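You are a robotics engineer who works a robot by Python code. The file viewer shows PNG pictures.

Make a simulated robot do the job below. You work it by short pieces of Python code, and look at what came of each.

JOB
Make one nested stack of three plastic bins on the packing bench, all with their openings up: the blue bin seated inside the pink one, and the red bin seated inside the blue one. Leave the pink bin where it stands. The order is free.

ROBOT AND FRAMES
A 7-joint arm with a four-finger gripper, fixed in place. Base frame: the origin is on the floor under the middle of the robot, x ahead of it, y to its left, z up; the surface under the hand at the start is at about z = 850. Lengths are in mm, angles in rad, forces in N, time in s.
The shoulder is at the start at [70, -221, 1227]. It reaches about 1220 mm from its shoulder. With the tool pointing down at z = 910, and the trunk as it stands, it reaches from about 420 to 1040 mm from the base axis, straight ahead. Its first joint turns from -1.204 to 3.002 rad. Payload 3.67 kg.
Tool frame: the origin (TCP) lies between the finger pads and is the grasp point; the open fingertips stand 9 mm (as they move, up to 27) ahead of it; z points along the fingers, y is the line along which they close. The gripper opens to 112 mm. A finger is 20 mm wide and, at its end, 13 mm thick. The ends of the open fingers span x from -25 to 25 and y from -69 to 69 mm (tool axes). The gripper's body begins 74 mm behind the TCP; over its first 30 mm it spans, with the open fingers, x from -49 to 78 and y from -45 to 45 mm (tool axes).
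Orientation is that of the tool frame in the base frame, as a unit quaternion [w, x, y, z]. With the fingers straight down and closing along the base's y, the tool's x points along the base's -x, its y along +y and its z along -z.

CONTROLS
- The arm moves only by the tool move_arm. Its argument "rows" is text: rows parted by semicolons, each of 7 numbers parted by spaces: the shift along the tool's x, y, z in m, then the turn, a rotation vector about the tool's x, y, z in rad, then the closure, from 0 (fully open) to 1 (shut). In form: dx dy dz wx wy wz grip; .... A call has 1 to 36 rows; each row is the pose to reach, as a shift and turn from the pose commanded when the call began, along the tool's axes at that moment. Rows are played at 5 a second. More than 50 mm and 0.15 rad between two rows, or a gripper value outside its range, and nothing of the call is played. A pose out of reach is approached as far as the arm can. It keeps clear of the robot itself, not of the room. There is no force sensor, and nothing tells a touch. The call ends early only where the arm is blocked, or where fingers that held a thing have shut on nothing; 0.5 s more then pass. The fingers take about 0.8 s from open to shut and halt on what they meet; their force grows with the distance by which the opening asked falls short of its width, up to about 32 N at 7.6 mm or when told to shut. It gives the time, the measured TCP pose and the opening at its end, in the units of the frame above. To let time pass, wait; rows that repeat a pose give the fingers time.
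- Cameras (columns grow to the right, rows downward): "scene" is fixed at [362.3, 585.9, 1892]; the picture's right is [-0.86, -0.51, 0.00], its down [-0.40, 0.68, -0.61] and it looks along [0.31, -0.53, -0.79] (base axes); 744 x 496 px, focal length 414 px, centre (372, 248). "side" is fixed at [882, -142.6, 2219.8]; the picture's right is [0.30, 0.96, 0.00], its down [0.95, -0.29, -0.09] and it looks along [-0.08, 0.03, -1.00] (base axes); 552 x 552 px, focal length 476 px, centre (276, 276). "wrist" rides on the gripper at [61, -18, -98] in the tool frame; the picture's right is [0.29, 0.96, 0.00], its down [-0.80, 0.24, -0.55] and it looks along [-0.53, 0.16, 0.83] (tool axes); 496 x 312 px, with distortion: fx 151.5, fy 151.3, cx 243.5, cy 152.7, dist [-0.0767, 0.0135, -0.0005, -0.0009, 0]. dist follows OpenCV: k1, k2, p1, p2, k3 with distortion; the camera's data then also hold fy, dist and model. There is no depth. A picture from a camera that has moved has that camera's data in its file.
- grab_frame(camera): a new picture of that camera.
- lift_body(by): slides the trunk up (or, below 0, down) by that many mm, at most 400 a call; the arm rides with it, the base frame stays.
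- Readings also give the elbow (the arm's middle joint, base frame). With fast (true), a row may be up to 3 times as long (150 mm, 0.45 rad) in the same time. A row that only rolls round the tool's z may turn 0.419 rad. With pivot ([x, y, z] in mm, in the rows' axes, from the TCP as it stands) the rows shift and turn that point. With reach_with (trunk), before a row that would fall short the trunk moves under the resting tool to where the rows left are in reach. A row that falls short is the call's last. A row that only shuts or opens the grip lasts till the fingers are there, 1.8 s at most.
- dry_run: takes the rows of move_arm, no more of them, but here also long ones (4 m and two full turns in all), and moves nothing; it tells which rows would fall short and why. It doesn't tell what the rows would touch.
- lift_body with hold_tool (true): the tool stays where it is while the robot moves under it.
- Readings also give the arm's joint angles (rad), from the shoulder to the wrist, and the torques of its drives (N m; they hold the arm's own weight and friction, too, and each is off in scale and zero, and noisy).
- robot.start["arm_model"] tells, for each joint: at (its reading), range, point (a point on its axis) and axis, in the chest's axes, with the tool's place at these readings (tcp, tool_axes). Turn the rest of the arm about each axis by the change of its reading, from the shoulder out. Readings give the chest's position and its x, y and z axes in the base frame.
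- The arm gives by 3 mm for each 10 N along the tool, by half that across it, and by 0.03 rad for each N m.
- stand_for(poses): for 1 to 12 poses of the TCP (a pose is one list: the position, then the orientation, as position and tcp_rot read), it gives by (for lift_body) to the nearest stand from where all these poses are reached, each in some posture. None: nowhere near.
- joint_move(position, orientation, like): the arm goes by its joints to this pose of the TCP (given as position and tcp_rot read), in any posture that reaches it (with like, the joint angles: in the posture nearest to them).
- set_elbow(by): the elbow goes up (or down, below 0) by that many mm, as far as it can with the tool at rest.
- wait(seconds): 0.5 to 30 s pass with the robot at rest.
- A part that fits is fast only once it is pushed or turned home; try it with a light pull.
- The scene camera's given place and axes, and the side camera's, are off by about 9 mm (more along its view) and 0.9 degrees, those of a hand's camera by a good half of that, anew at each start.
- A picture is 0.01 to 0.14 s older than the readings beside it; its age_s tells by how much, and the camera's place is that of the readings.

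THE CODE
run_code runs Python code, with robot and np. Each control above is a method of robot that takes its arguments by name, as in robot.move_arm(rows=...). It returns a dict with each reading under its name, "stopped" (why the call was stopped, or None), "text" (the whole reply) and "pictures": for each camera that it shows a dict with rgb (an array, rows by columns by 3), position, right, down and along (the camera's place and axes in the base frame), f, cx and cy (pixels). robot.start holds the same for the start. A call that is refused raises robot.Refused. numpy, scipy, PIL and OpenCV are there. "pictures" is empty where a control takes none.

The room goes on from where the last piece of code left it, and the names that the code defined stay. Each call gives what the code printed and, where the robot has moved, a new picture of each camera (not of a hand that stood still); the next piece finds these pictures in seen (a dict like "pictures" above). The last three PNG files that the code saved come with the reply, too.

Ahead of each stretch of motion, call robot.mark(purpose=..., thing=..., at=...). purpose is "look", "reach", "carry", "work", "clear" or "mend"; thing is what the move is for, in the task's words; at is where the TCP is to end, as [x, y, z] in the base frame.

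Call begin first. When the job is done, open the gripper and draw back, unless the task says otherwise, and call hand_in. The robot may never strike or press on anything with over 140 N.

Request:
begin()

```text
The code runs in /workdir/runs/start0.
clock: 0.0
position: [708.5, -191.7, 1305.9]
tcp_rot: [0.0, -0.001, 1.0, 0.0]
opening: 111.9
joint angles: [2.831, -0.031, 0.03, 1.726, 0.024, -1.103, 0.026]
joint torques: [30.52, 0.5, -3.08, -13.67, -0.4, 0.08, -0.26]
elbow: [261.3, -202.2, 1711.1]
trunk travel left (down, up): [-675.0, 165.0]
chest position: [0.2, 0.1, 1227.6]
chest axes: [[1.0, 0.0, -0.0001], [0.0, 1.0, 0.0003], [0.0001, -0.0003, 1.0]]
at 0 s; pictures: scene, wrist, side
```

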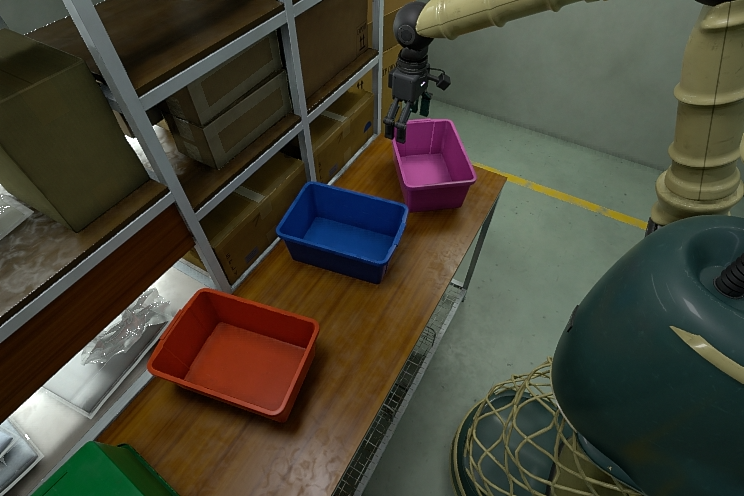

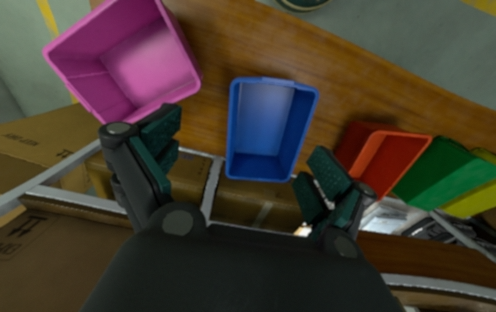

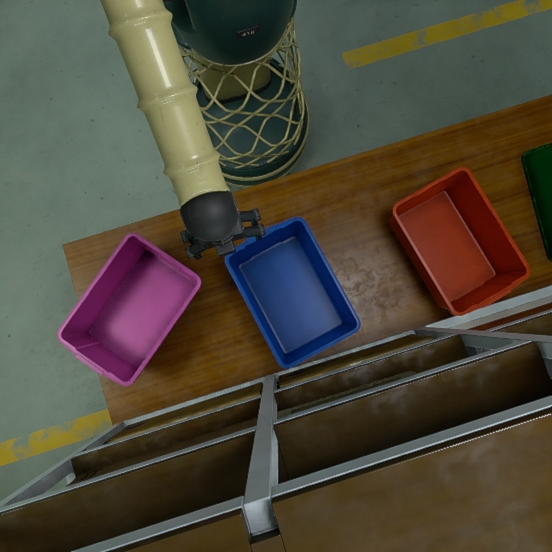

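```python
from PIL import Image
import cv2
S=robot.start
print(S.keys())
for k,v in S.items():
    if k not in('pictures','text'): print(k,v)
P=S['pictures']
for c in P:
    print(c,{k:v for k,v in P[c].items() if k!='rgb'})
def crop(p,box,s,name):
    im=Image.fromarray(p['rgb']).crop(box)
    im=im.resize((im.width*s,im.height*s),Image.BICUBIC); im.save(name)
crop(P['side'],(40,200,380,400),4,'a.png')
crop(P['scene'],(260,100,520,300),5,'b.png')
crop(P['wrist'],(0,0,496,312),3,'c.png')
```

```text
dict_keys(['stopped', 'text', 'clock', 'position', 'tcp_rot', 'opening', 'joint angles', 'joint torques', 'elbow', 'trunk travel left (down, up)', 'chest position', 'chest axes', 'pictures', 'arm_model'])
stopped None
clock 0.0
position [708.5, -191.7, 1305.9]
tcp_rot [0.0, -0.001, 1.0, 0.0]
opening 111.9
joint angles [2.831, -0.031, 0.03, 1.726, 0.024, -1.103, 0.026]
joint torques [30.52, 0.5, -3.08, -13.67, -0.4, 0.08, -0.26]
elbow [261.3, -202.2, 1711.1]
trunk travel left (down, up) [-675.0, 165.0]
chest position [0.2, 0.1, 1227.6]
chest axes [[1.0, 0.0, -0.0001], [0.0, 1.0, 0.0003], [0.0001, -0.0003, 1.0]]
arm_model {'at': [2.83057, -0.03194, 0.0295, 1.72683, 0.02409, -1.10305, 0.02705], 'range': [[-1.15192, 2.96706], [-0.40143, 2.56563], [-2.56563, 2.56563], [0.03491, 2.51327], [-2.86234, 2.86234], [-2.00713, 2.00713], [-3.00197, 3.00197]], 'point': [[69.8, -135.9, 0.1], [69.8, -221.2, 0.2], [117.5, -216.1, 148.6], [263.6, -203.3, 483.8], [417.1, -198.3, 447.1], [708.3, -190.5, 300.0], [708.3, -190.5, 245.0]], 'axis': [[0.0, -1.0, 0.0003], [0.9521, -0.0001, -0.3059], [0.3057, 0.0322, 0.9516], [-0.0378, 0.999, -0.0217], [0.8923, 0.024, -0.4508], [0.027, -0.9996, 0.0002], [0.0001, -0.0002, -1.0]], 'slides': [False, False, False, False, False, False, False], 'tcp': [708.3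, -190.5, 78.5], 'tool_axes': [[-1.0, 0.0, -0.0001], [0.0, 1.0, -0.0002], [0.0001, -0.0002, -1.0]]}
scene {'position': array([ 362.3,  585.9, 1892. ]), 'right': array([-0.8608, -0.509 ,  0.    ]), 'down': array([-0.403 ,  0.6815, -0.6109]), 'along': array([ 0.311 , -0.5258, -0.7917]), 'f': 413.5, 'cx': 372.0, 'cy': 248.0, 'age_s': 0.083}
wrist {'position': array([ 646.9, -209.4, 1403.7]), 'right': array([-2.866e-01,  9.580e-01,  2.000e-04]), 'down': array([0.7975, 0.2385, 0.5541]), 'along': array([ 0.5309,  0.1591, -0.8325]), 'f': 151.5, 'cx': 243.5, 'cy': 152.7, 'fy': 151.3, 'dist': array([-0.0767,  0.0135, -0.0005, -0.0009,  0.    ]), 'model': 'radial', 'age_s': 0.101}
side {'position': array([ 882. , -142.6, 2219.8]), 'right': array([0.2955, 0.9553, 0.    ]), 'down': array([ 0.9517, -0.2944, -0.0877]), 'along': array([-0.0838,  0.0259, -0.9961]), 'f': 475.5, 'cx': 276.0, 'cy': 276.0, 'age_s': 0.096}
at 0 s; pictures: a.png, b.png, c.png
```

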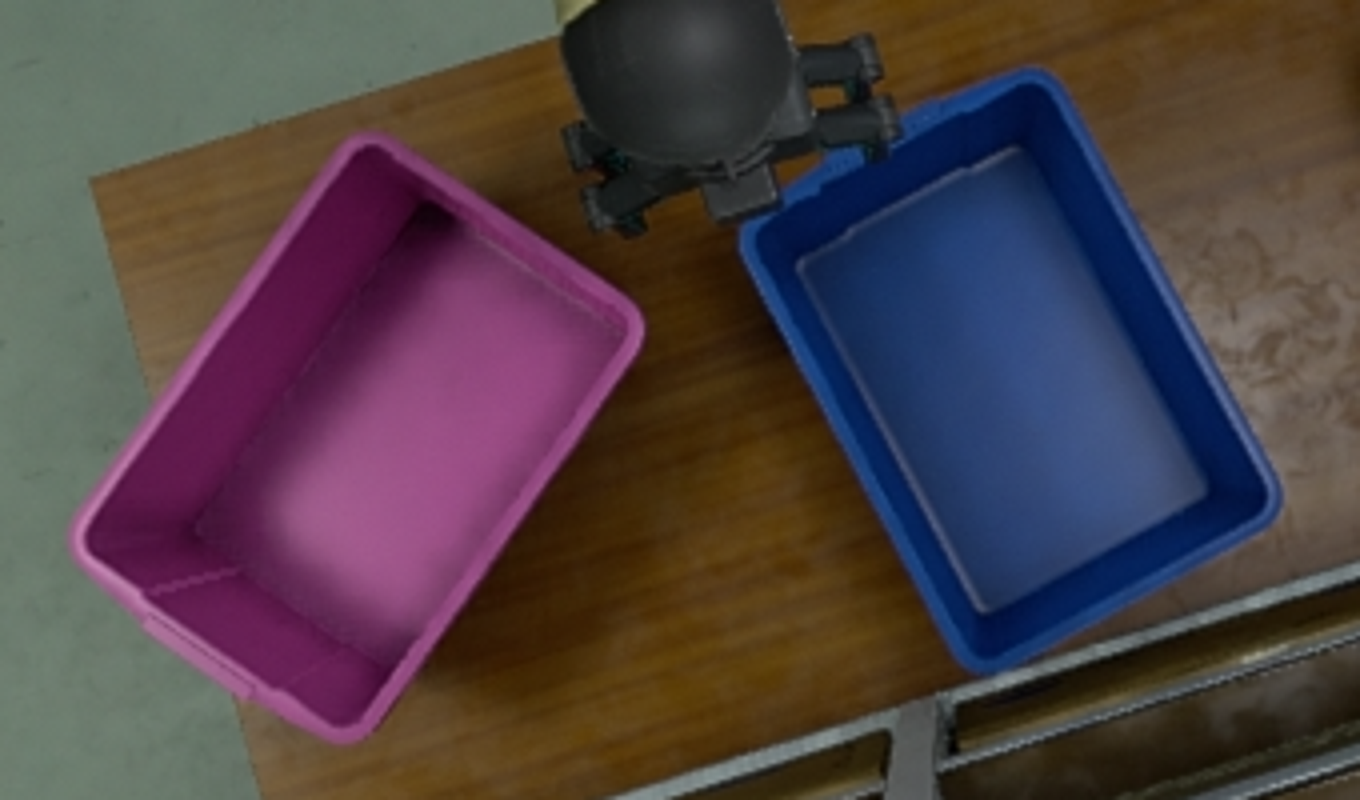

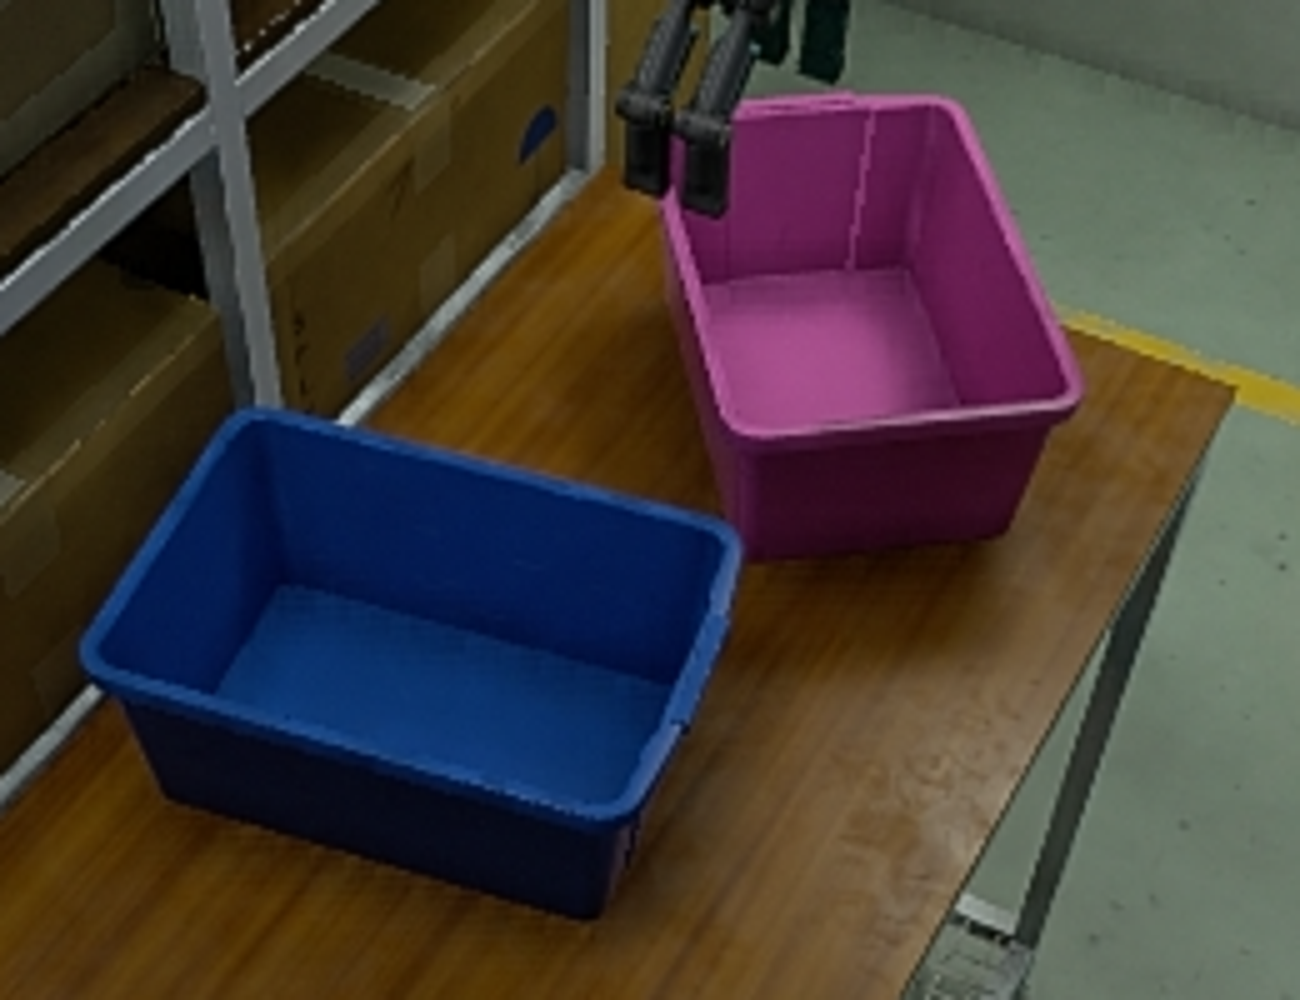

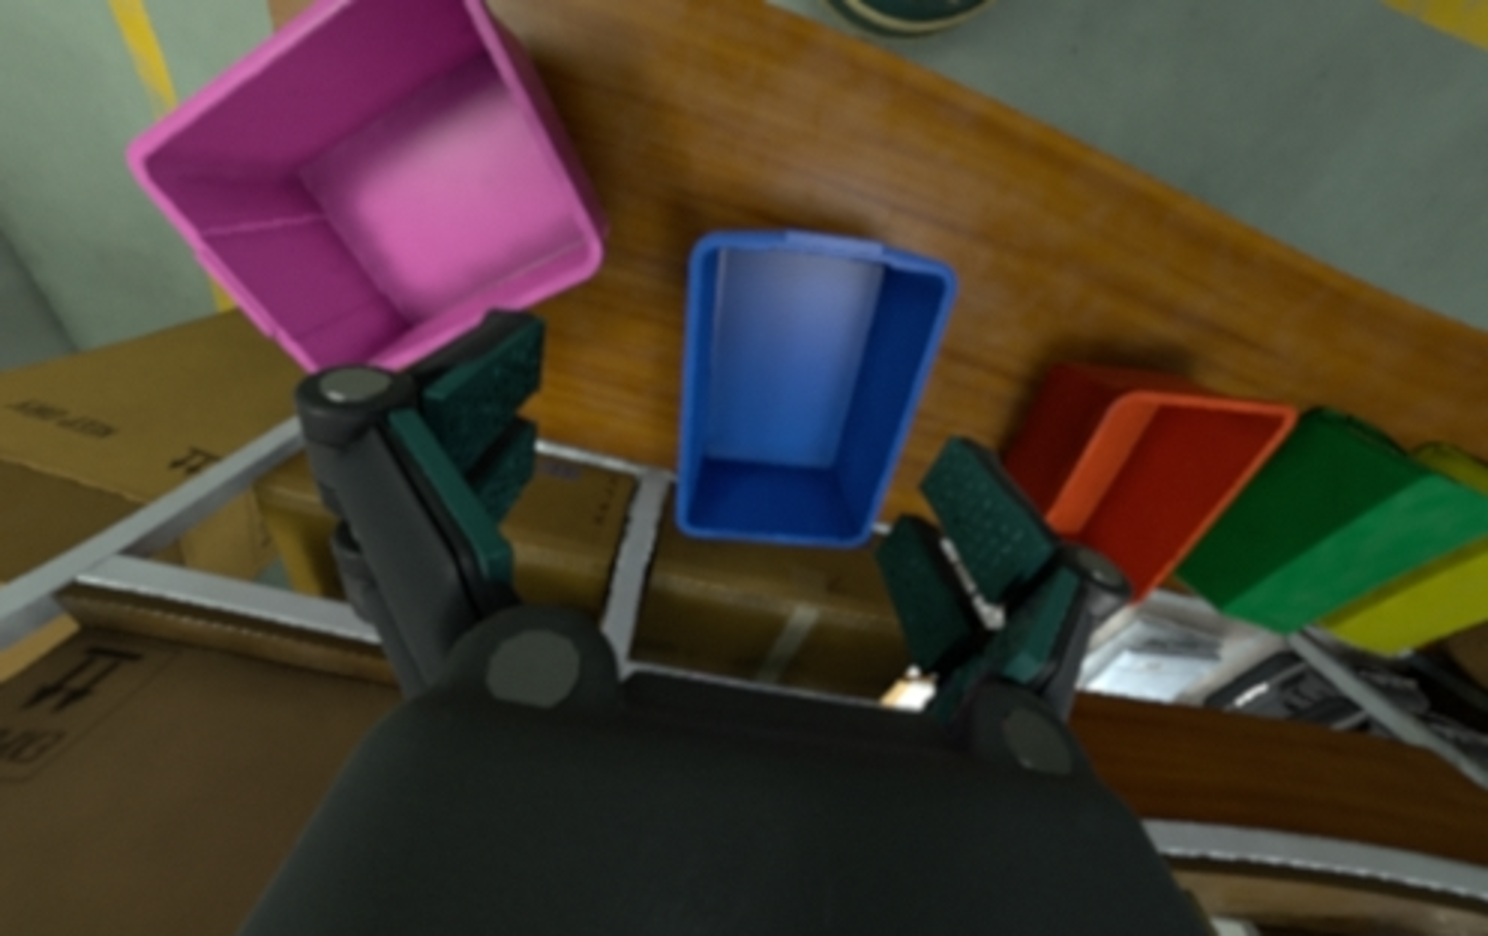

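```python
def crop(p,box,s,name,gamma=1.0):
    a=p['rgb'] if isinstance(p,dict) else p
    a=(255*(a/255.0)**gamma).clip(0,255).astype(np.uint8)
    im=Image.fromarray(a).crop(box)
    im=im.resize((im.width*s,im.height*s),Image.BICUBIC); im.save(name)
crop(P['side'],(380,155,552,330),7,'a.png',0.7)
crop(P['scene'],(135,275,335,435),7,'b.png',0.6)
crop(P['scene'],(265,170,425,295),8,'c.png',0.55)
```

```text
at 0 s; pictures: a.png, b.png, c.png
```

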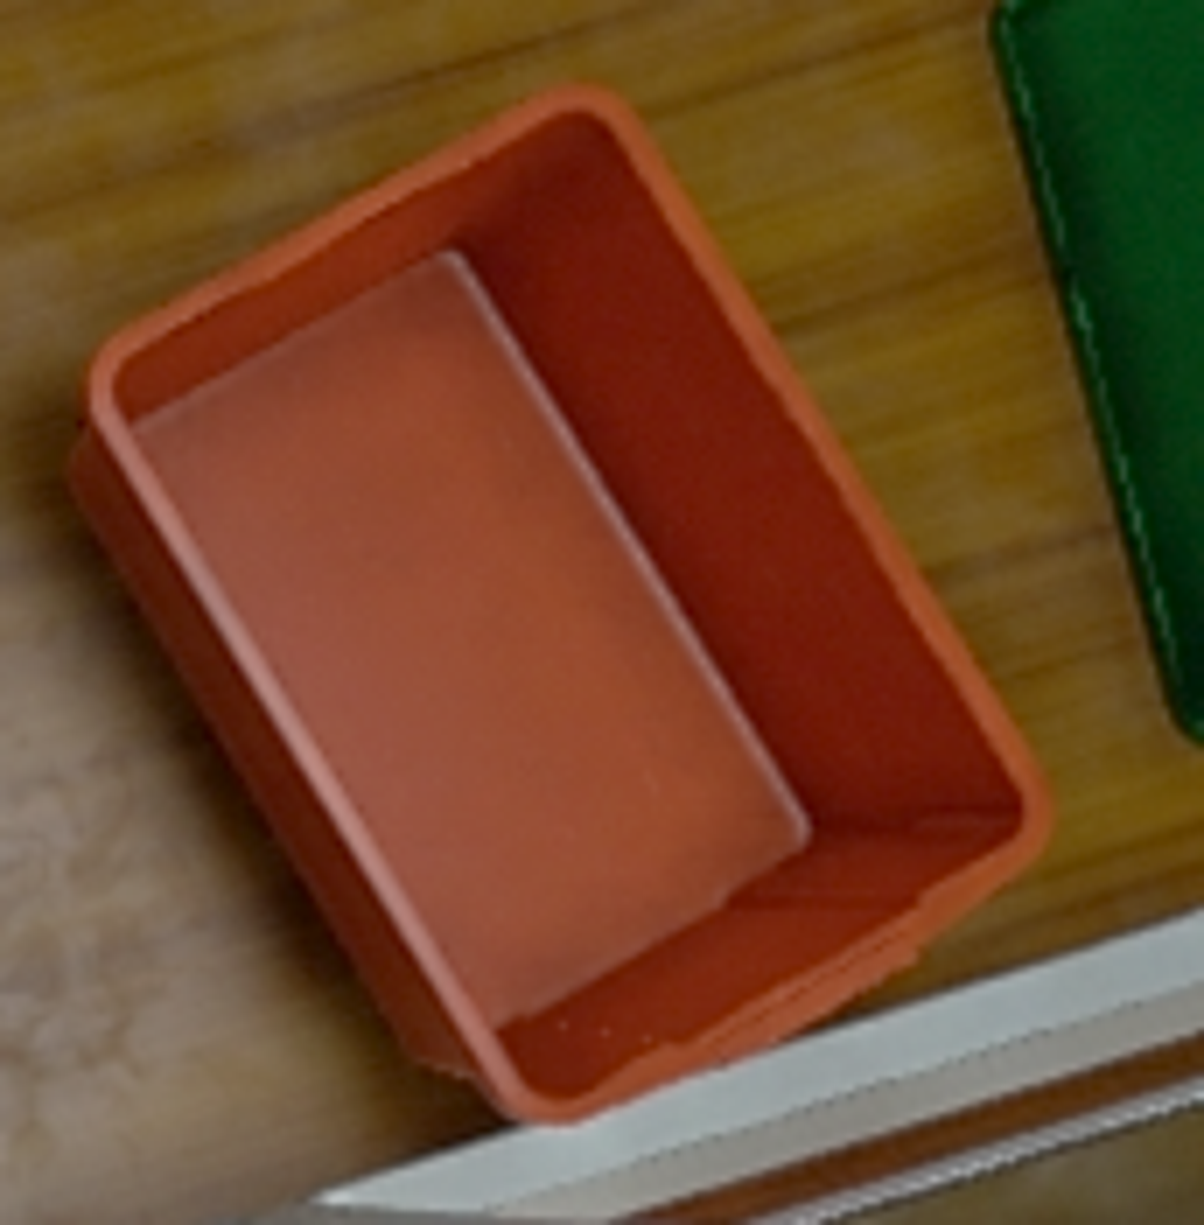

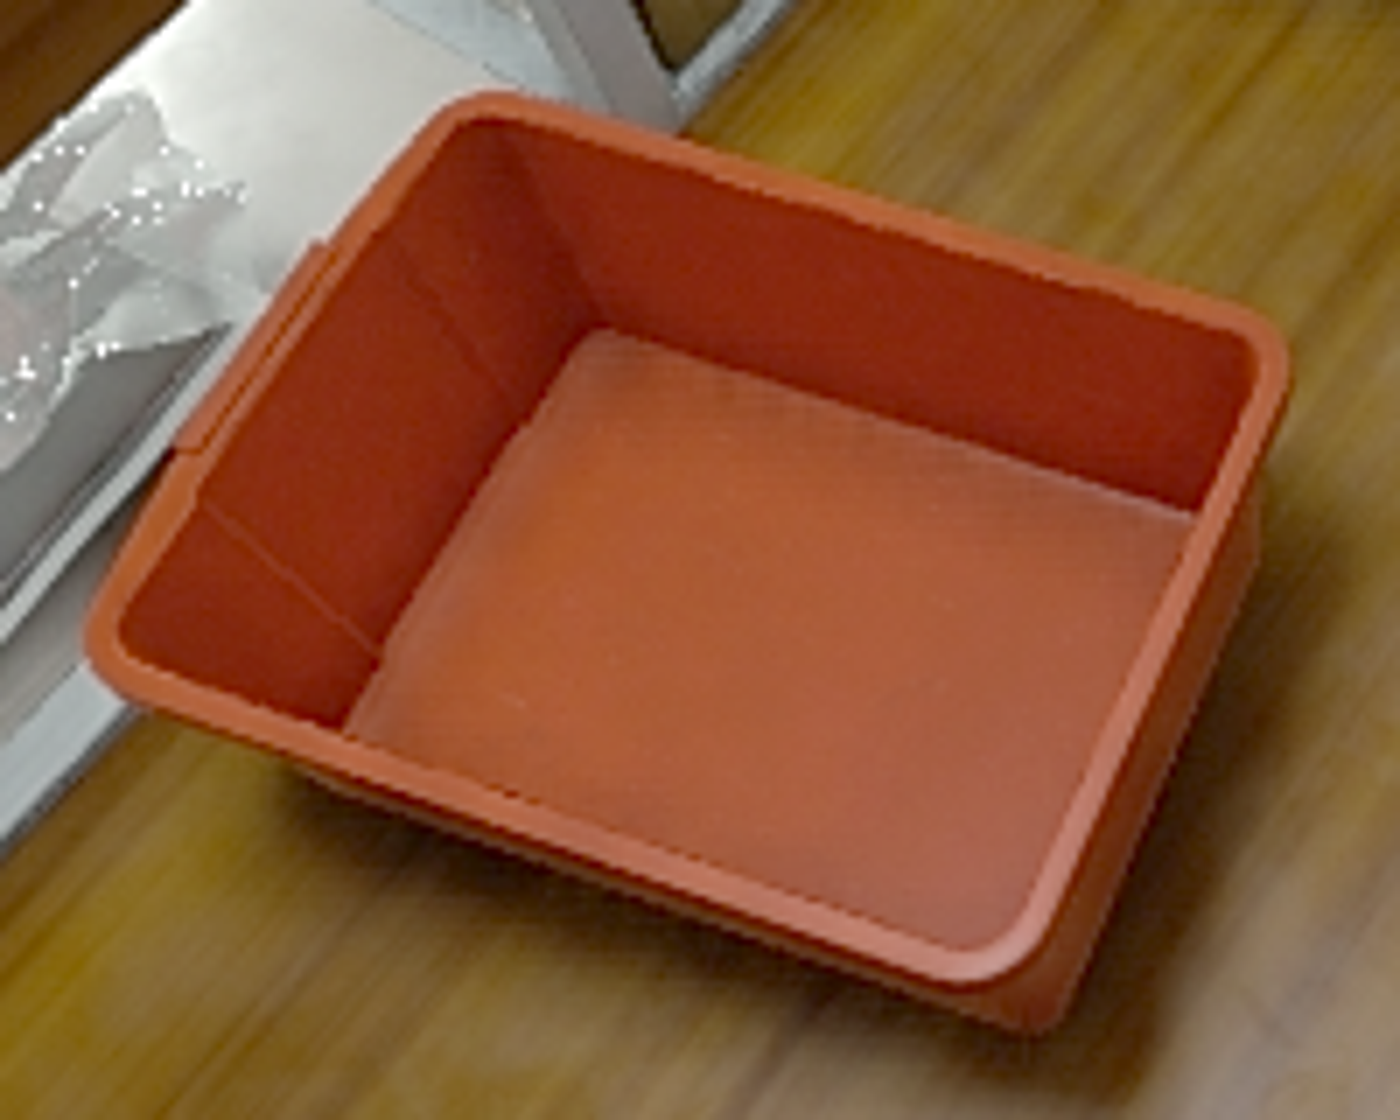

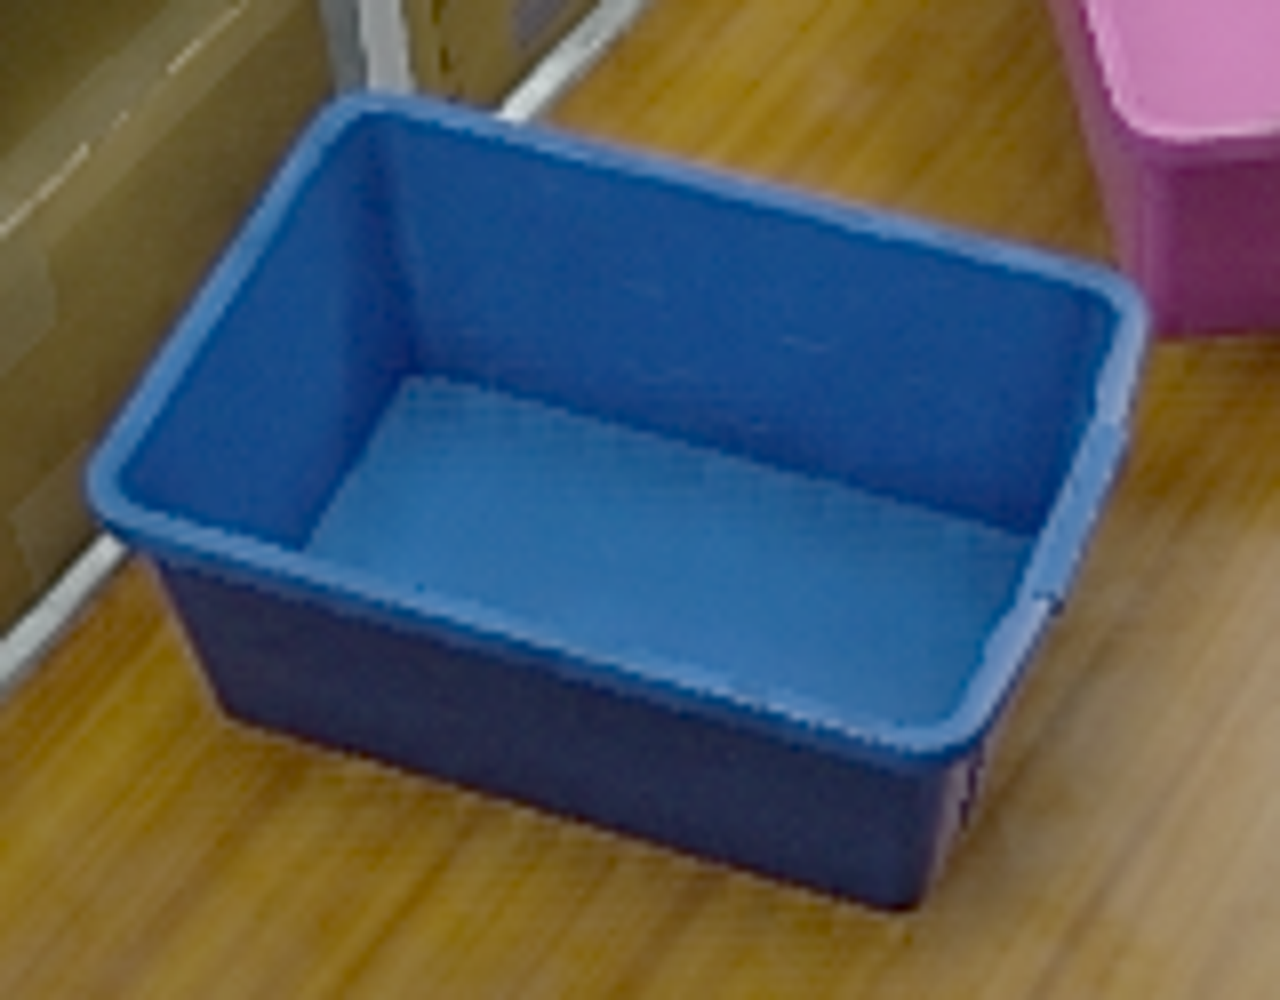

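```python
from scipy.spatial.transform import Rotation as Rot
from scipy.optimize import least_squares
np.set_printoptions(precision=3,suppress=True,linewidth=150)
def camR(p):
    R=np.array([p['right'],p['down'],p['along']]).T
    u,s,vt=np.linalg.svd(R); return u@vt
def Kd(p):
    return np.array([[p['f'],0,p['cx']],[0,p.get('fy',p['f']),p['cy']],[0,0,1.]]), np.array(p.get('dist',np.zeros(5)),float)
def ray(p,uv):
    K,d=Kd(p)
    n=cv2.undistortPointsIter(np.array(uv,float).reshape(-1,1,2),K,d,None,None,(3,100,1e-9)).reshape(-1,2)
    r=np.c_[n,np.ones(len(n))]@camR(p).T
    return r/np.linalg.norm(r,axis=1)[:,None]
def proj(p,X):
    K,d=Kd(p)
    Xc=(np.array(X,float).reshape(-1,3)-p['position'])@camR(p)
    x=Xc[:,0]/Xc[:,2];y=Xc[:,1]/Xc[:,2];r2=x*x+y*y
    f=1+d[0]*r2+d[1]*r2**2+d[4]*r2**3
    xd=x*f+2*d[2]*x*y+d[3]*(r2+2*x*x); yd=y*f+d[2]*(r2+2*y*y)+2*d[3]*x*y
    return np.c_[K[0,0]*xd+K[0,2],K[1,1]*yd+K[1,2]]
def onz(p,uv,z):
    r=ray(p,uv); t=(z-p['position'][2])/r[:,2]; return p['position']+r*t[:,None]
def tri(obs):
    A=np.zeros((3,3));b=np.zeros(3)
    for p,uv in obs:
        r=ray(p,uv)[0];M=np.eye(3)-np.outer(r,r);A+=M;b+=M@p['position']
    X=np.linalg.solve(A,b)
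    return X,[proj(p,X)[0]-uv for p,uv in obs]
sd=lambda x,y:np.array([40+x/4,200+y/4]); sc=lambda x,y:np.array([260+x/5,100+y/5]); wr=lambda x,y:np.array([x/3,y/3])
sdr=lambda x,y:np.array([380+x/7,155+y/7]); scr=lambda x,y:np.array([135+x/7,275+y/7])
O={'blue near-left':[('side',sd(1040,76)),('scene',sc(622,812)),('wrist',wr(948,270))],
'blue far-left':[('side',sd(1272,503)),('scene',sc(90,662)),('wrist',wr(863,540))],
'blue far-right':[('side',sd(978,663)),('scene',sc(243,413)),('wrist',wr(685,527))],
'blue near-right':[('side',sd(748,232)),('scene',sc(730,532)),('wrist',wr(702,241))],
'pink a':[('side',sd(365,140)),('scene',sc(1075,400))],
'pink b':[('side',sd(636,320)),('scene',sc(740,435)),('wrist',wr(595,265))],
'pink d':[('side',sd(80,545)),('scene',sc(947,102)),('wrist',wr(137,155))],
'red 1':[('side',sdr(590,100)),('scene',scr(995,965)),('wrist',wr(1292,410))],
'red 2':[('side',sdr(102,370)),('scene',scr(1268,340)),('wrist',wr(1125,399))],
'red 3':[('side',sdr(535,1110)),('scene',scr(470,108))],
'red 4':[('side',sdr(1035,830)),('scene',scr(103,660))],
'bench corner':[('side',sd(90,180)),('scene',sc(1238,388))],
'blue floor':[('side',sd(985,612)),('scene',sc(285,587)),('wrist',wr(706,460))],
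'red floor':[('side',sdr(490,1040)),('scene',scr(600,330))],
'pink floor':[('side',sd(197,530)),('scene',sc(908,270)),('wrist',wr(298,172))],
}
for k,v in O.items():
    X,e=tri([(P[c],uv) for c,uv in v]); print(k,X,np.round(e,1).tolist())
```

```text
blue near-left [661.648   0.065 980.729] [[2.9, 2.9], [2.5, -0.8], [0.7, -1.7]]
blue far-left [973.602  62.817 988.232] [[4.7, 2.6], [3.0, -2.2], [0.4, -1.9]]
blue far-right [1017.693 -151.036  986.252] [[4.0, 3.9], [3.7, -1.9], [1.4, -1.6]]
blue near-right [ 705.437 -214.647  982.296] [[2.8, 3.4], [3.2, -0.8], [0.9, -1.0]]
pink a [ 570.    -438.104  974.753] [[3.3, 2.9], [3.5, -0.8]]
pink b [ 743.638 -299.529  979.968] [[4.0, 4.9], [2.8, -2.3], [1.7, -3.8]]
pink d [ 769.584 -685.968  979.122] [[2.7, 2.2], [3.5, -1.3], [2.9, 1.6]]
red 1 [662.466 459.373 987.159] [[4.0, 2.0], [3.3, -1.8], [0.6, -1.5]]
red 2 [710.602 247.145 991.544] [[4.0, 3.3], [3.2, -1.6], [1.2, -2.1]]
red 3 [1017.479  316.635  980.589] [[3.9, 1.9], [4.4, -0.1]]
red 4 [972.543 531.048 976.462] [[3.5, 1.2], [4.3, -0.3]]
bench corner [ 502.968 -673.558  830.691] [[3.4, 3.0], [3.5, -0.9]]
blue floor [ 997.956 -136.254  851.921] [[3.9, 3.3], [2.0, -2.7], [1.1, -2.6]]
red floor [989.011 339.873 871.901] [[-0.0, -0.0], [-0.0, 0.0]]
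pink floor [ 773.184 -665.223  839.712] [[2.4, 3.0], [2.7, -1.9], [2.3, -0.6]]
at 0 s; pictures: none, as the robot has not moved
```

```python
def q2R(q): return Rot.from_quat([q[1],q[2],q[3],q[0]]).as_matrix()
def R2q(R):
    q=Rot.from_matrix(R).as_quat(); return [q[3],q[0],q[1],q[2]]
def adj(p,d):
    R=camR(p); q=dict(p); R2=R@Rot.from_rotvec(d[3:6]).as_matrix()
    q['position']=p['position']+R@d[:3]; q['right'],q['down'],q['along']=R2.T
    return q
CI={'scene':0,'side':1,'wrist':2}
sig=np.array([[5,5,9,.009,.009,.009],[5,5,9,.009,.009,.009],[3,3,5,.005,.005,.005]])
def Rz(a): return Rot.from_rotvec([0,0,a]).as_matrix()
# bin frame: +x toward tab
cor={'blue near-left':('b',1,-1),'blue far-left':('b',-1,-1),'blue far-right':('b',-1,1),'blue near-right':('b',1,1),
'pink a':('p',-1,-1),'pink b':('p',-1,1),'pink d':('p',1,-1),'red 1':('r',-1,1),'red 2':('r',-1,-1),'red 3':('r',1,-1),'red 4':('r',1,1)}
BI={'b':0,'p':1,'r':2}
def res(x):
    d=x[:18].reshape(3,6); b=x[18:27].reshape(3,3); L,W,Z=x[27:30]
    C={c:adj(P[c],d[CI[c]]) for c in CI}
    r=list((d/sig).ravel())
    for k,(n,sx,sy) in cor.items():
        bb=b[BI[n]]; X=Rz(bb[2])@np.array([sx*L/2,sy*W/2,0])+[bb[0],bb[1],Z]
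        for c,uv in O[k]: r+=list((proj(C[c],X)[0]-uv)/0.7)
    for k in ['bench corner','pink floor','blue floor']:
        X,e=tri([(C[c],uv) for c,uv in O[k]]); r+=list(np.ravel(e)/1.0)
    return np.array(r)
x0=np.r_[np.zeros(18),840,-75,np.radians(191.5),757,-493,np.radians(-51),841,388,np.radians(13),318,219,985]
s=least_squares(res,x0,x_scale='jac'); x=s.x
print(x[:18].reshape(3,6)/sig); print(x[18:27].reshape(3,3),np.degrees(x[20:27:3]),x[27:]); print(np.sqrt(np.mean(s.fun**2)))
cov=np.linalg.inv(s.jac.T@s.jac); print(np.sqrt(np.diag(cov))[18:])
D=x[:18].reshape(3,6); C={c:adj(P[c],D[CI[c]]) for c in CI}
for k,v in O.items():
    X,e=tri([(C[c],uv) for c,uv in v]); print(k,X,np.round(e,1).tolist())
crop(P['scene'],(365,20,470,155),9,'a.png',0.55)
crop(P['side'],(165,180,280,275),10,'b.png',0.55)
crop(P['scene'],(380,110,490,220),11,'c.png',0.6)
```

```text
[[ 0.266 -0.308  0.111  0.912  0.69   0.525]
 [ 0.329  0.021 -0.344 -0.853  0.412  0.331]
 [ 0.051 -0.121  0.26   1.151 -0.24  -0.676]]
[[ 841.028  -79.763    3.337]
 [ 756.406 -492.622   -0.906]
 [ 845.043  382.048    0.215]] [191.21  -51.893  12.333] [317.199 217.235 989.778]
0.8526075224760907
[3.996 2.988 0.005 4.083 4.394 0.005 4.296 4.753 0.005 2.554 1.775 5.796]
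blue near-left [663.856  -4.123 987.245] [[-0.8, -0.0], [-0.3, 0.2], [0.4, 0.2]]
blue far-left [974.92   57.792 992.355] [[0.7, -0.5], [0.2, -0.1], [-0.5, 0.0]]
blue far-right [1018.003 -155.133  991.679] [[0.4, 0.7], [0.8, 0.2], [0.2, 0.2]]
blue near-right [ 706.35  -216.412  992.23 ] [[-0.5, -0.1], [0.2, 0.1], [0.3, 0.6]]
pink a [ 572.488 -438.138  985.204] [[-0.1, -0.1], [-0.1, 0.0]]
pink b [ 743.919 -300.547  989.572] [[0.9, 1.4], [-0.3, -1.0], [0.6, -2.4]]
pink d [ 769.264 -686.307  986.843] [[-0.6, -0.9], [0.1, 0.7], [-0.1, 1.7]]
red 1 [666.308 454.226 988.042] [[-0.4, -0.3], [0.4, 0.5], [-0.3, 0.7]]
red 2 [713.5   241.964 994.388] [[-0.1, 0.8], [0.3, 0.2], [0.6, -0.1]]
red 3 [1022.429  309.4    990.161] [[0.2, 0.1], [0.2, -0.0]]
red 4 [979.199 523.287 984.145] [[-0.4, -0.2], [-0.5, 0.0]]
bench corner [ 505.353 -671.991  842.95 ] [[-0.1, -0.1], [-0.1, 0.0]]
blue floor [ 998.288 -140.701  858.76 ] [[0.4, 0.0], [-0.7, -0.9], [0.1, -1.0]]
red floor [994.233 332.31  883.072] [[-3.5, -1.9], [-4.1, 0.1]]
pink floor [ 772.88  -664.618  850.145] [[-0.7, -0.3], [-0.4, -0.2], [0.7, -0.0]]
at 0 s; pictures: a.png, b.png, c.png
```

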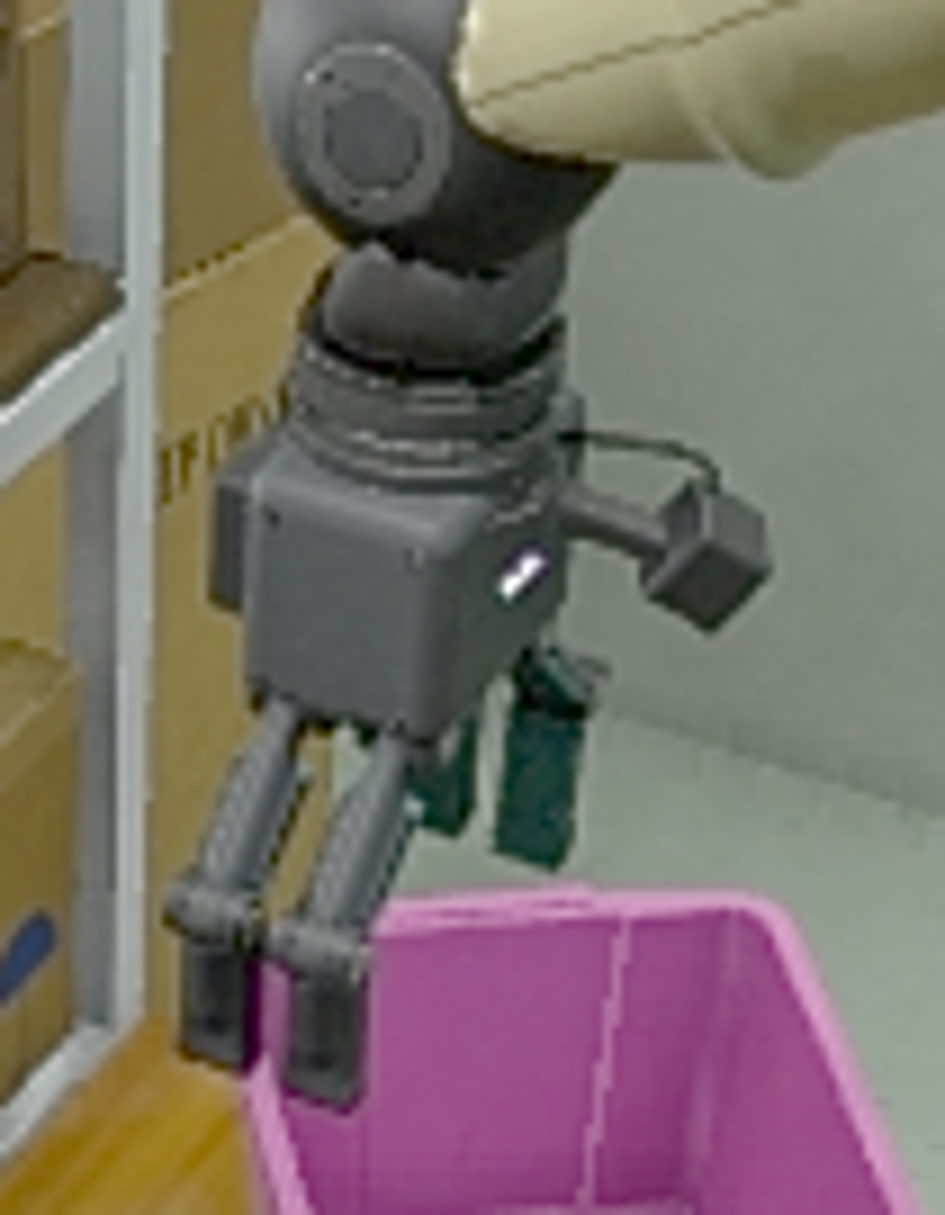

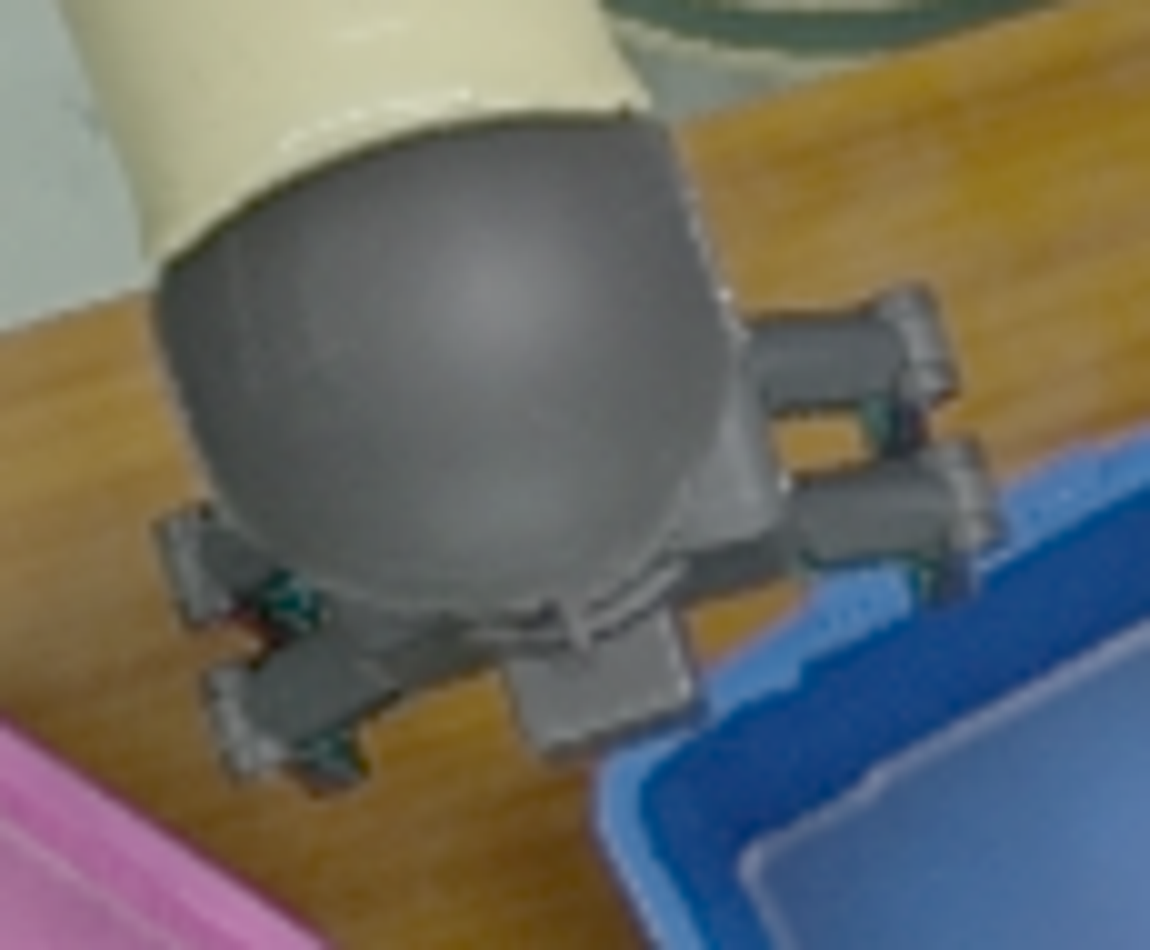

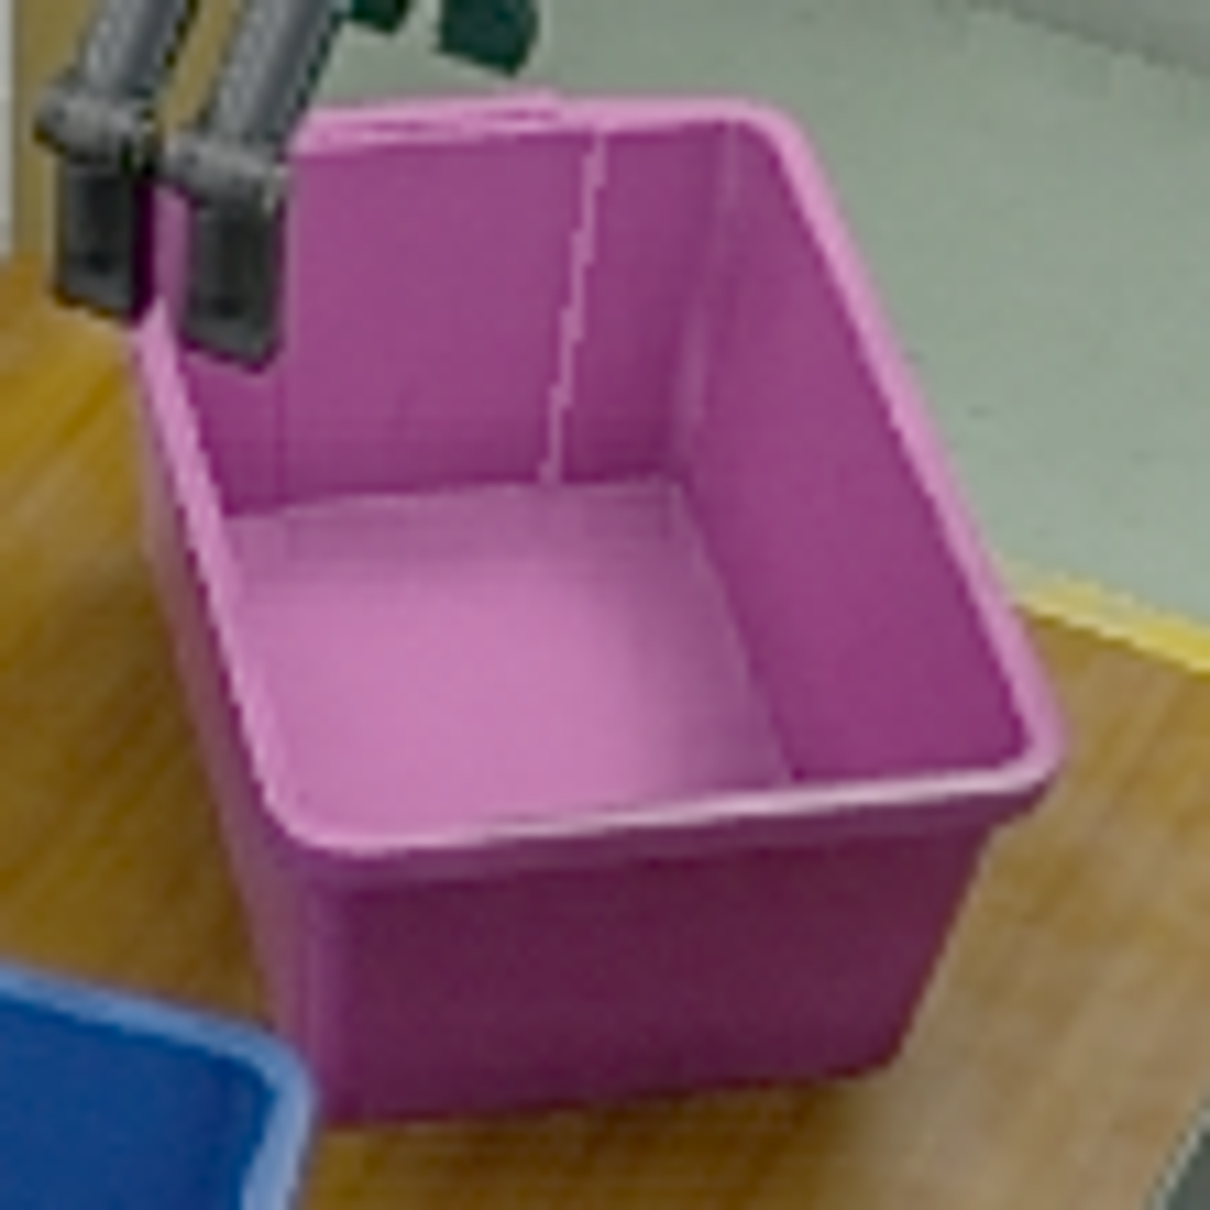

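```python
from scipy.ndimage import map_coordinates, gaussian_filter
from scipy.spatial import ConvexHull
def rrect(a,b,r,z,bul=0,n=6):
    pts=[]
    for k,(sx,sy) in enumerate([(1,1),(-1,1),(-1,-1),(1,-1)]):
        for t in np.linspace(0,np.pi/2,n)+k*np.pi/2:
            pts.append([sx*(a-r)+r*np.cos(t),sy*(b-r)+r*np.sin(t),z])
    pts+= [[a+bul,-45,z],[a+bul,45,z]]
    return np.array(pts)
# shape: a,b,r,bulge,liph,H,ab,bb,rb,w(rim width), bulge inner ; origin at rim top centre
SH0=np.array([169,119,22,8,18,140,145,95,12,11,4.])
SHs=np.array([10,10,5,4,4,10,10,10,3,3,3.])
def parts(sh):
    a,b,r,bul,h,H,ab,bb,rb,w,bi=sh
    return rrect(a,b,r,-1,bul),rrect(a,b,r,-h,bul),rrect(ab,bb,rb,-H,3),rrect(a-w,b-w,max(r-w+2,3),-1,max(bi,.01))
def norm_xy(p,X):
    Xc=(X-p['position'])@camR(p); return Xc[:,:2]/Xc[:,2:],Xc[:,2]
def colr(rgb,n):
    a=rgb.astype(float);R,G,B=a[...,0],a[...,1],a[...,2]
    return {'b':B-(R+G)/2,'p':(R+B)/2-G,'r':R-1.6*G+0.6*B}[n]
def sph_poly(p,X):
    # convex outline as unit rays, seen along mean direction
    V=X-p['position'];V=V/np.linalg.norm(V,axis=1)[:,None]
    m=V.mean(0) if p['position'][2]-X[:,2].max()>400 else np.array([0,0,-1.])
    m=m/np.linalg.norm(m);e1=np.cross(m,[1,0,0]);e1/=np.linalg.norm(e1);e2=np.cross(m,e1)
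    Q=np.c_[V@e1,V@e2]/(V@m)[:,None]
    return V[ConvexHull(Q).vertices]
def outline(p,sh,R,t,kind):
    T,Lp,B,I=parts(sh)
    X=np.vstack([T,Lp,B]) if kind=='sil' else I
    return sph_poly(p,X@R.T+t)
def edist(p,V,rays):
    N=np.cross(V,np.roll(V,-1,0));N/=np.linalg.norm(N,axis=1)[:,None]
    return -(rays@N.T).min(1)*p['f']
def find_edges(p,n,sh,R,t,kind,rng=3,mask=None):
    V=outline(p,sh,R,t,kind);S_=[]
    for v,w in zip(V,np.roll(V,-1,0)):
        k=max(1,int(np.linalg.norm(v-w)*p['f']/3))
        for s in (np.arange(k)+.5)/k: S_.append([v+(w-v)*s,v+(w-v)*(s+.01)])
    S_=np.array(S_); S_=S_[(S_[:,0]@camR(p)[:,2])/np.linalg.norm(S_[:,0],axis=1)>0.45]
    u=proj(p,p['position']+S_[:,0]*100);u2=proj(p,p['position']+S_[:,1]*100)
    tg=u2-u;tg/=np.linalg.norm(tg,axis=1)[:,None];nr=np.c_[tg[:,1],-tg[:,0]]
    col=colr(p['rgb'],n);lum=p['rgb'].astype(float).mean(2);H_,W_=col.shape
    ss=np.arange(-rng-1,rng+1.01,.25);out=[]
    for a,b,c in zip(u,nr,tg):
        if not(6<a[0]<W_-6 and 6<a[1]<H_-6): continue
        if mask is not None and mask[int(a[1]),int(a[0])]: continue
        def prof(im): return np.mean([map_coordinates(im,[a[1]+b[1]*ss+o*c[1]-OFF,a[0]+b[0]*ss+o*c[0]-OFF],order=1) for o in(-1,0,1)],0)
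        OFF=0.5
        pr=-prof(col) if kind=='sil' else prof(lum)
        g=np.gradient(gaussian_filter(pr,2,mode='nearest'))*4;i=np.argmax(g[4:-4])+4
        if i<=4 or i>=len(ss)-5 or g[i]<(6 if kind=='sil' else 5): continue
        o=(g[i-1]-g[i+1])/(2*(g[i-1]-2*g[i]+g[i+1])-1e-9)
        out.append(a+b*(ss[i]+o*.25))
    return np.array(out).reshape(-1,2)
def camrays(p,uv): return ray(p,uv)@camR(p)
def draw(p,items,box,s,name,pts=None,gamma=.7):
    a=(255*(p['rgb']/255.)**gamma).astype(np.uint8)
    im=np.array(Image.fromarray(a).crop(box).resize(((box[2]-box[0])*s,(box[3]-box[1])*s),Image.BICUBIC))
    for X in items:
        X=np.vstack([np.linspace(u,v,8) for u,v in zip(X,np.roll(X,-1,0))])
        Xc=(X-p['position'])@camR(p);ok=Xc[:,2]/np.linalg.norm(Xc,axis=1)>.4
        uv=(proj(p,X)-box[:2])*s
        for i in range(len(uv)-1):
            if ok[i] and ok[i+1]: cv2.line(im,tuple(np.round(uv[i]).astype(int).tolist()),tuple(np.round(uv[i+1]).astype(int).tolist()),(0,255,0),1,cv2.LINE_AA)
    if pts is not None:
        for q in (pts-box[:2])*s: cv2.circle(im,tuple(np.round(q).astype(int).tolist()),2,(255,255,0),-1)
    Image.fromarray(im).save(name)
tip=lambda x,y:np.array([365+x/9,20+y/9])
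T0=np.array(S['position'])
LM=[('scene',T0+[25,69,-9],tip(183,1058)),('scene',T0+[-25,69,-9],tip(345,1110)),('scene',T0+[-25,-56,-9],tip(555,871)),('scene',T0+[-5,-56,-9],tip(495,850))]
X0=np.r_[x[:27],990,SH0]
def pose(X,n):
    b=X[18+3*BI[n]:21+3*BI[n]]; return Rz(b[2]),np.array([b[0],b[1],X[27]])
VIEWS=[('scene',P['scene'],'bpr'),('side',P['side'],'bpr'),('wrist',P['wrist'],'bpr')]
def fit(X,VIEWS,rngs=(3,2,2)):
    for rng in rngs:
        E=[]
        for c,p,ns in VIEWS:
            q=adj(p,X[6*CI[c]:6*CI[c]+6])
            for n in ns:
                for kind in('sil','in'):
                    e=find_edges(q,n,X[28:39],*pose(X,n),kind,rng)
                    if len(e): E.append((c,p,n,kind,e,camrays(p,e)))
        def rs(X):
            d=X[:18].reshape(3,6); r=[(d/sig).ravel(),(X[28:39]-SH0)/SHs,[(X[27]-X[33]-850)/5]]
            for c,W,uv in LM: r.append((proj(adj(P[c],d[CI[c]]),W)[0]-uv)/0.8)
            for c,p,n,kind,e,cr in E:
                q=adj(p,d[CI[c]]); z=edist(q,outline(q,X[28:39],*pose(X,n),kind),cr@camR(q).T)/0.4
                r.append(np.sign(z)*np.sqrt(np.log1p(z*z))*0.5)
            return np.concatenate(r)
        s=least_squares(rs,X,x_scale='jac',max_nfev=15);X=s.x
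    return X,E,np.sqrt(np.diag(np.linalg.inv(s.jac.T@s.jac)))
def show(X,sd_):
    print(X[:18].reshape(3,6)/sig);print(X[18:27].reshape(3,3),np.degrees(X[20:27:3]),X[27]);print(X[28:39]);print(sd_[18:])
X,E,sd_=fit(X0,VIEWS); show(X,sd_)
def ov(c,p,ns,box,s,name):
    it=[]
    for n in ns:
        R,t=pose(X,n); it+=[A@R.T+t for A in parts(X[28:39])]
    pts=[e[4] for e in E if e[1] is p]
    draw(adj(p,X[6*CI[c]:6*CI[c]+6]),it,box,s,name,np.vstack(pts) if pts else None)
ov('scene',P['scene'],'bpr',(135,105,490,435),4,'a.png');ov('side',P['side'],'bpr',(45,155,545,400),3,'b.png');ov('wrist',P['wrist'],'bpr',(0,0,496,312),3,'c.png')
C={c:adj(P[c],X[6*CI[c]:6*CI[c]+6]) for c in CI}
print('bench back edge',onz(C['scene'],[[381,134],[332,184],[236,290],[97,439]],850))
print('upright',tri([(C['side'],np.array([259,503.])),(C['scene'],np.array([290,12.]))]))
```

```text
[[ 0.179 -0.971 -0.475  0.657  1.114  0.297]
 [ 0.563  0.543 -0.64  -0.382  0.058  0.356]
 [ 0.107 -1.415 -0.78   1.295 -0.574 -1.13 ]]
[[ 838.85   -81.287    3.331]
 [ 752.97  -496.648   -0.901]
 [ 842.101  380.716    0.214]] [190.849 -51.625  12.234] 992.4185777839074
[170.377 119.947  25.995   8.893   7.606 141.339 147.016  96.096  13.897  10.486   3.244]
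[1.764 2.103 0.004 1.844 2.997 0.004 2.542 3.281 0.004 2.695 0.932 0.646 0.762 0.576 2.088 1.449 1.1   0.894 1.781 0.175 0.512]
bench back edge [[1033.376 -659.004  850.   ]
 [1042.648 -310.018  850.   ]
 [1036.728  214.531  850.   ]
 [1039.593  694.25   850.   ]]
upright (array([1134.341, -272.172, 1439.227]), [array([-15.107, -13.277]), array([-12.382,  -2.07 ])])
at 0 s; pictures: a.png, b.png, c.png
```

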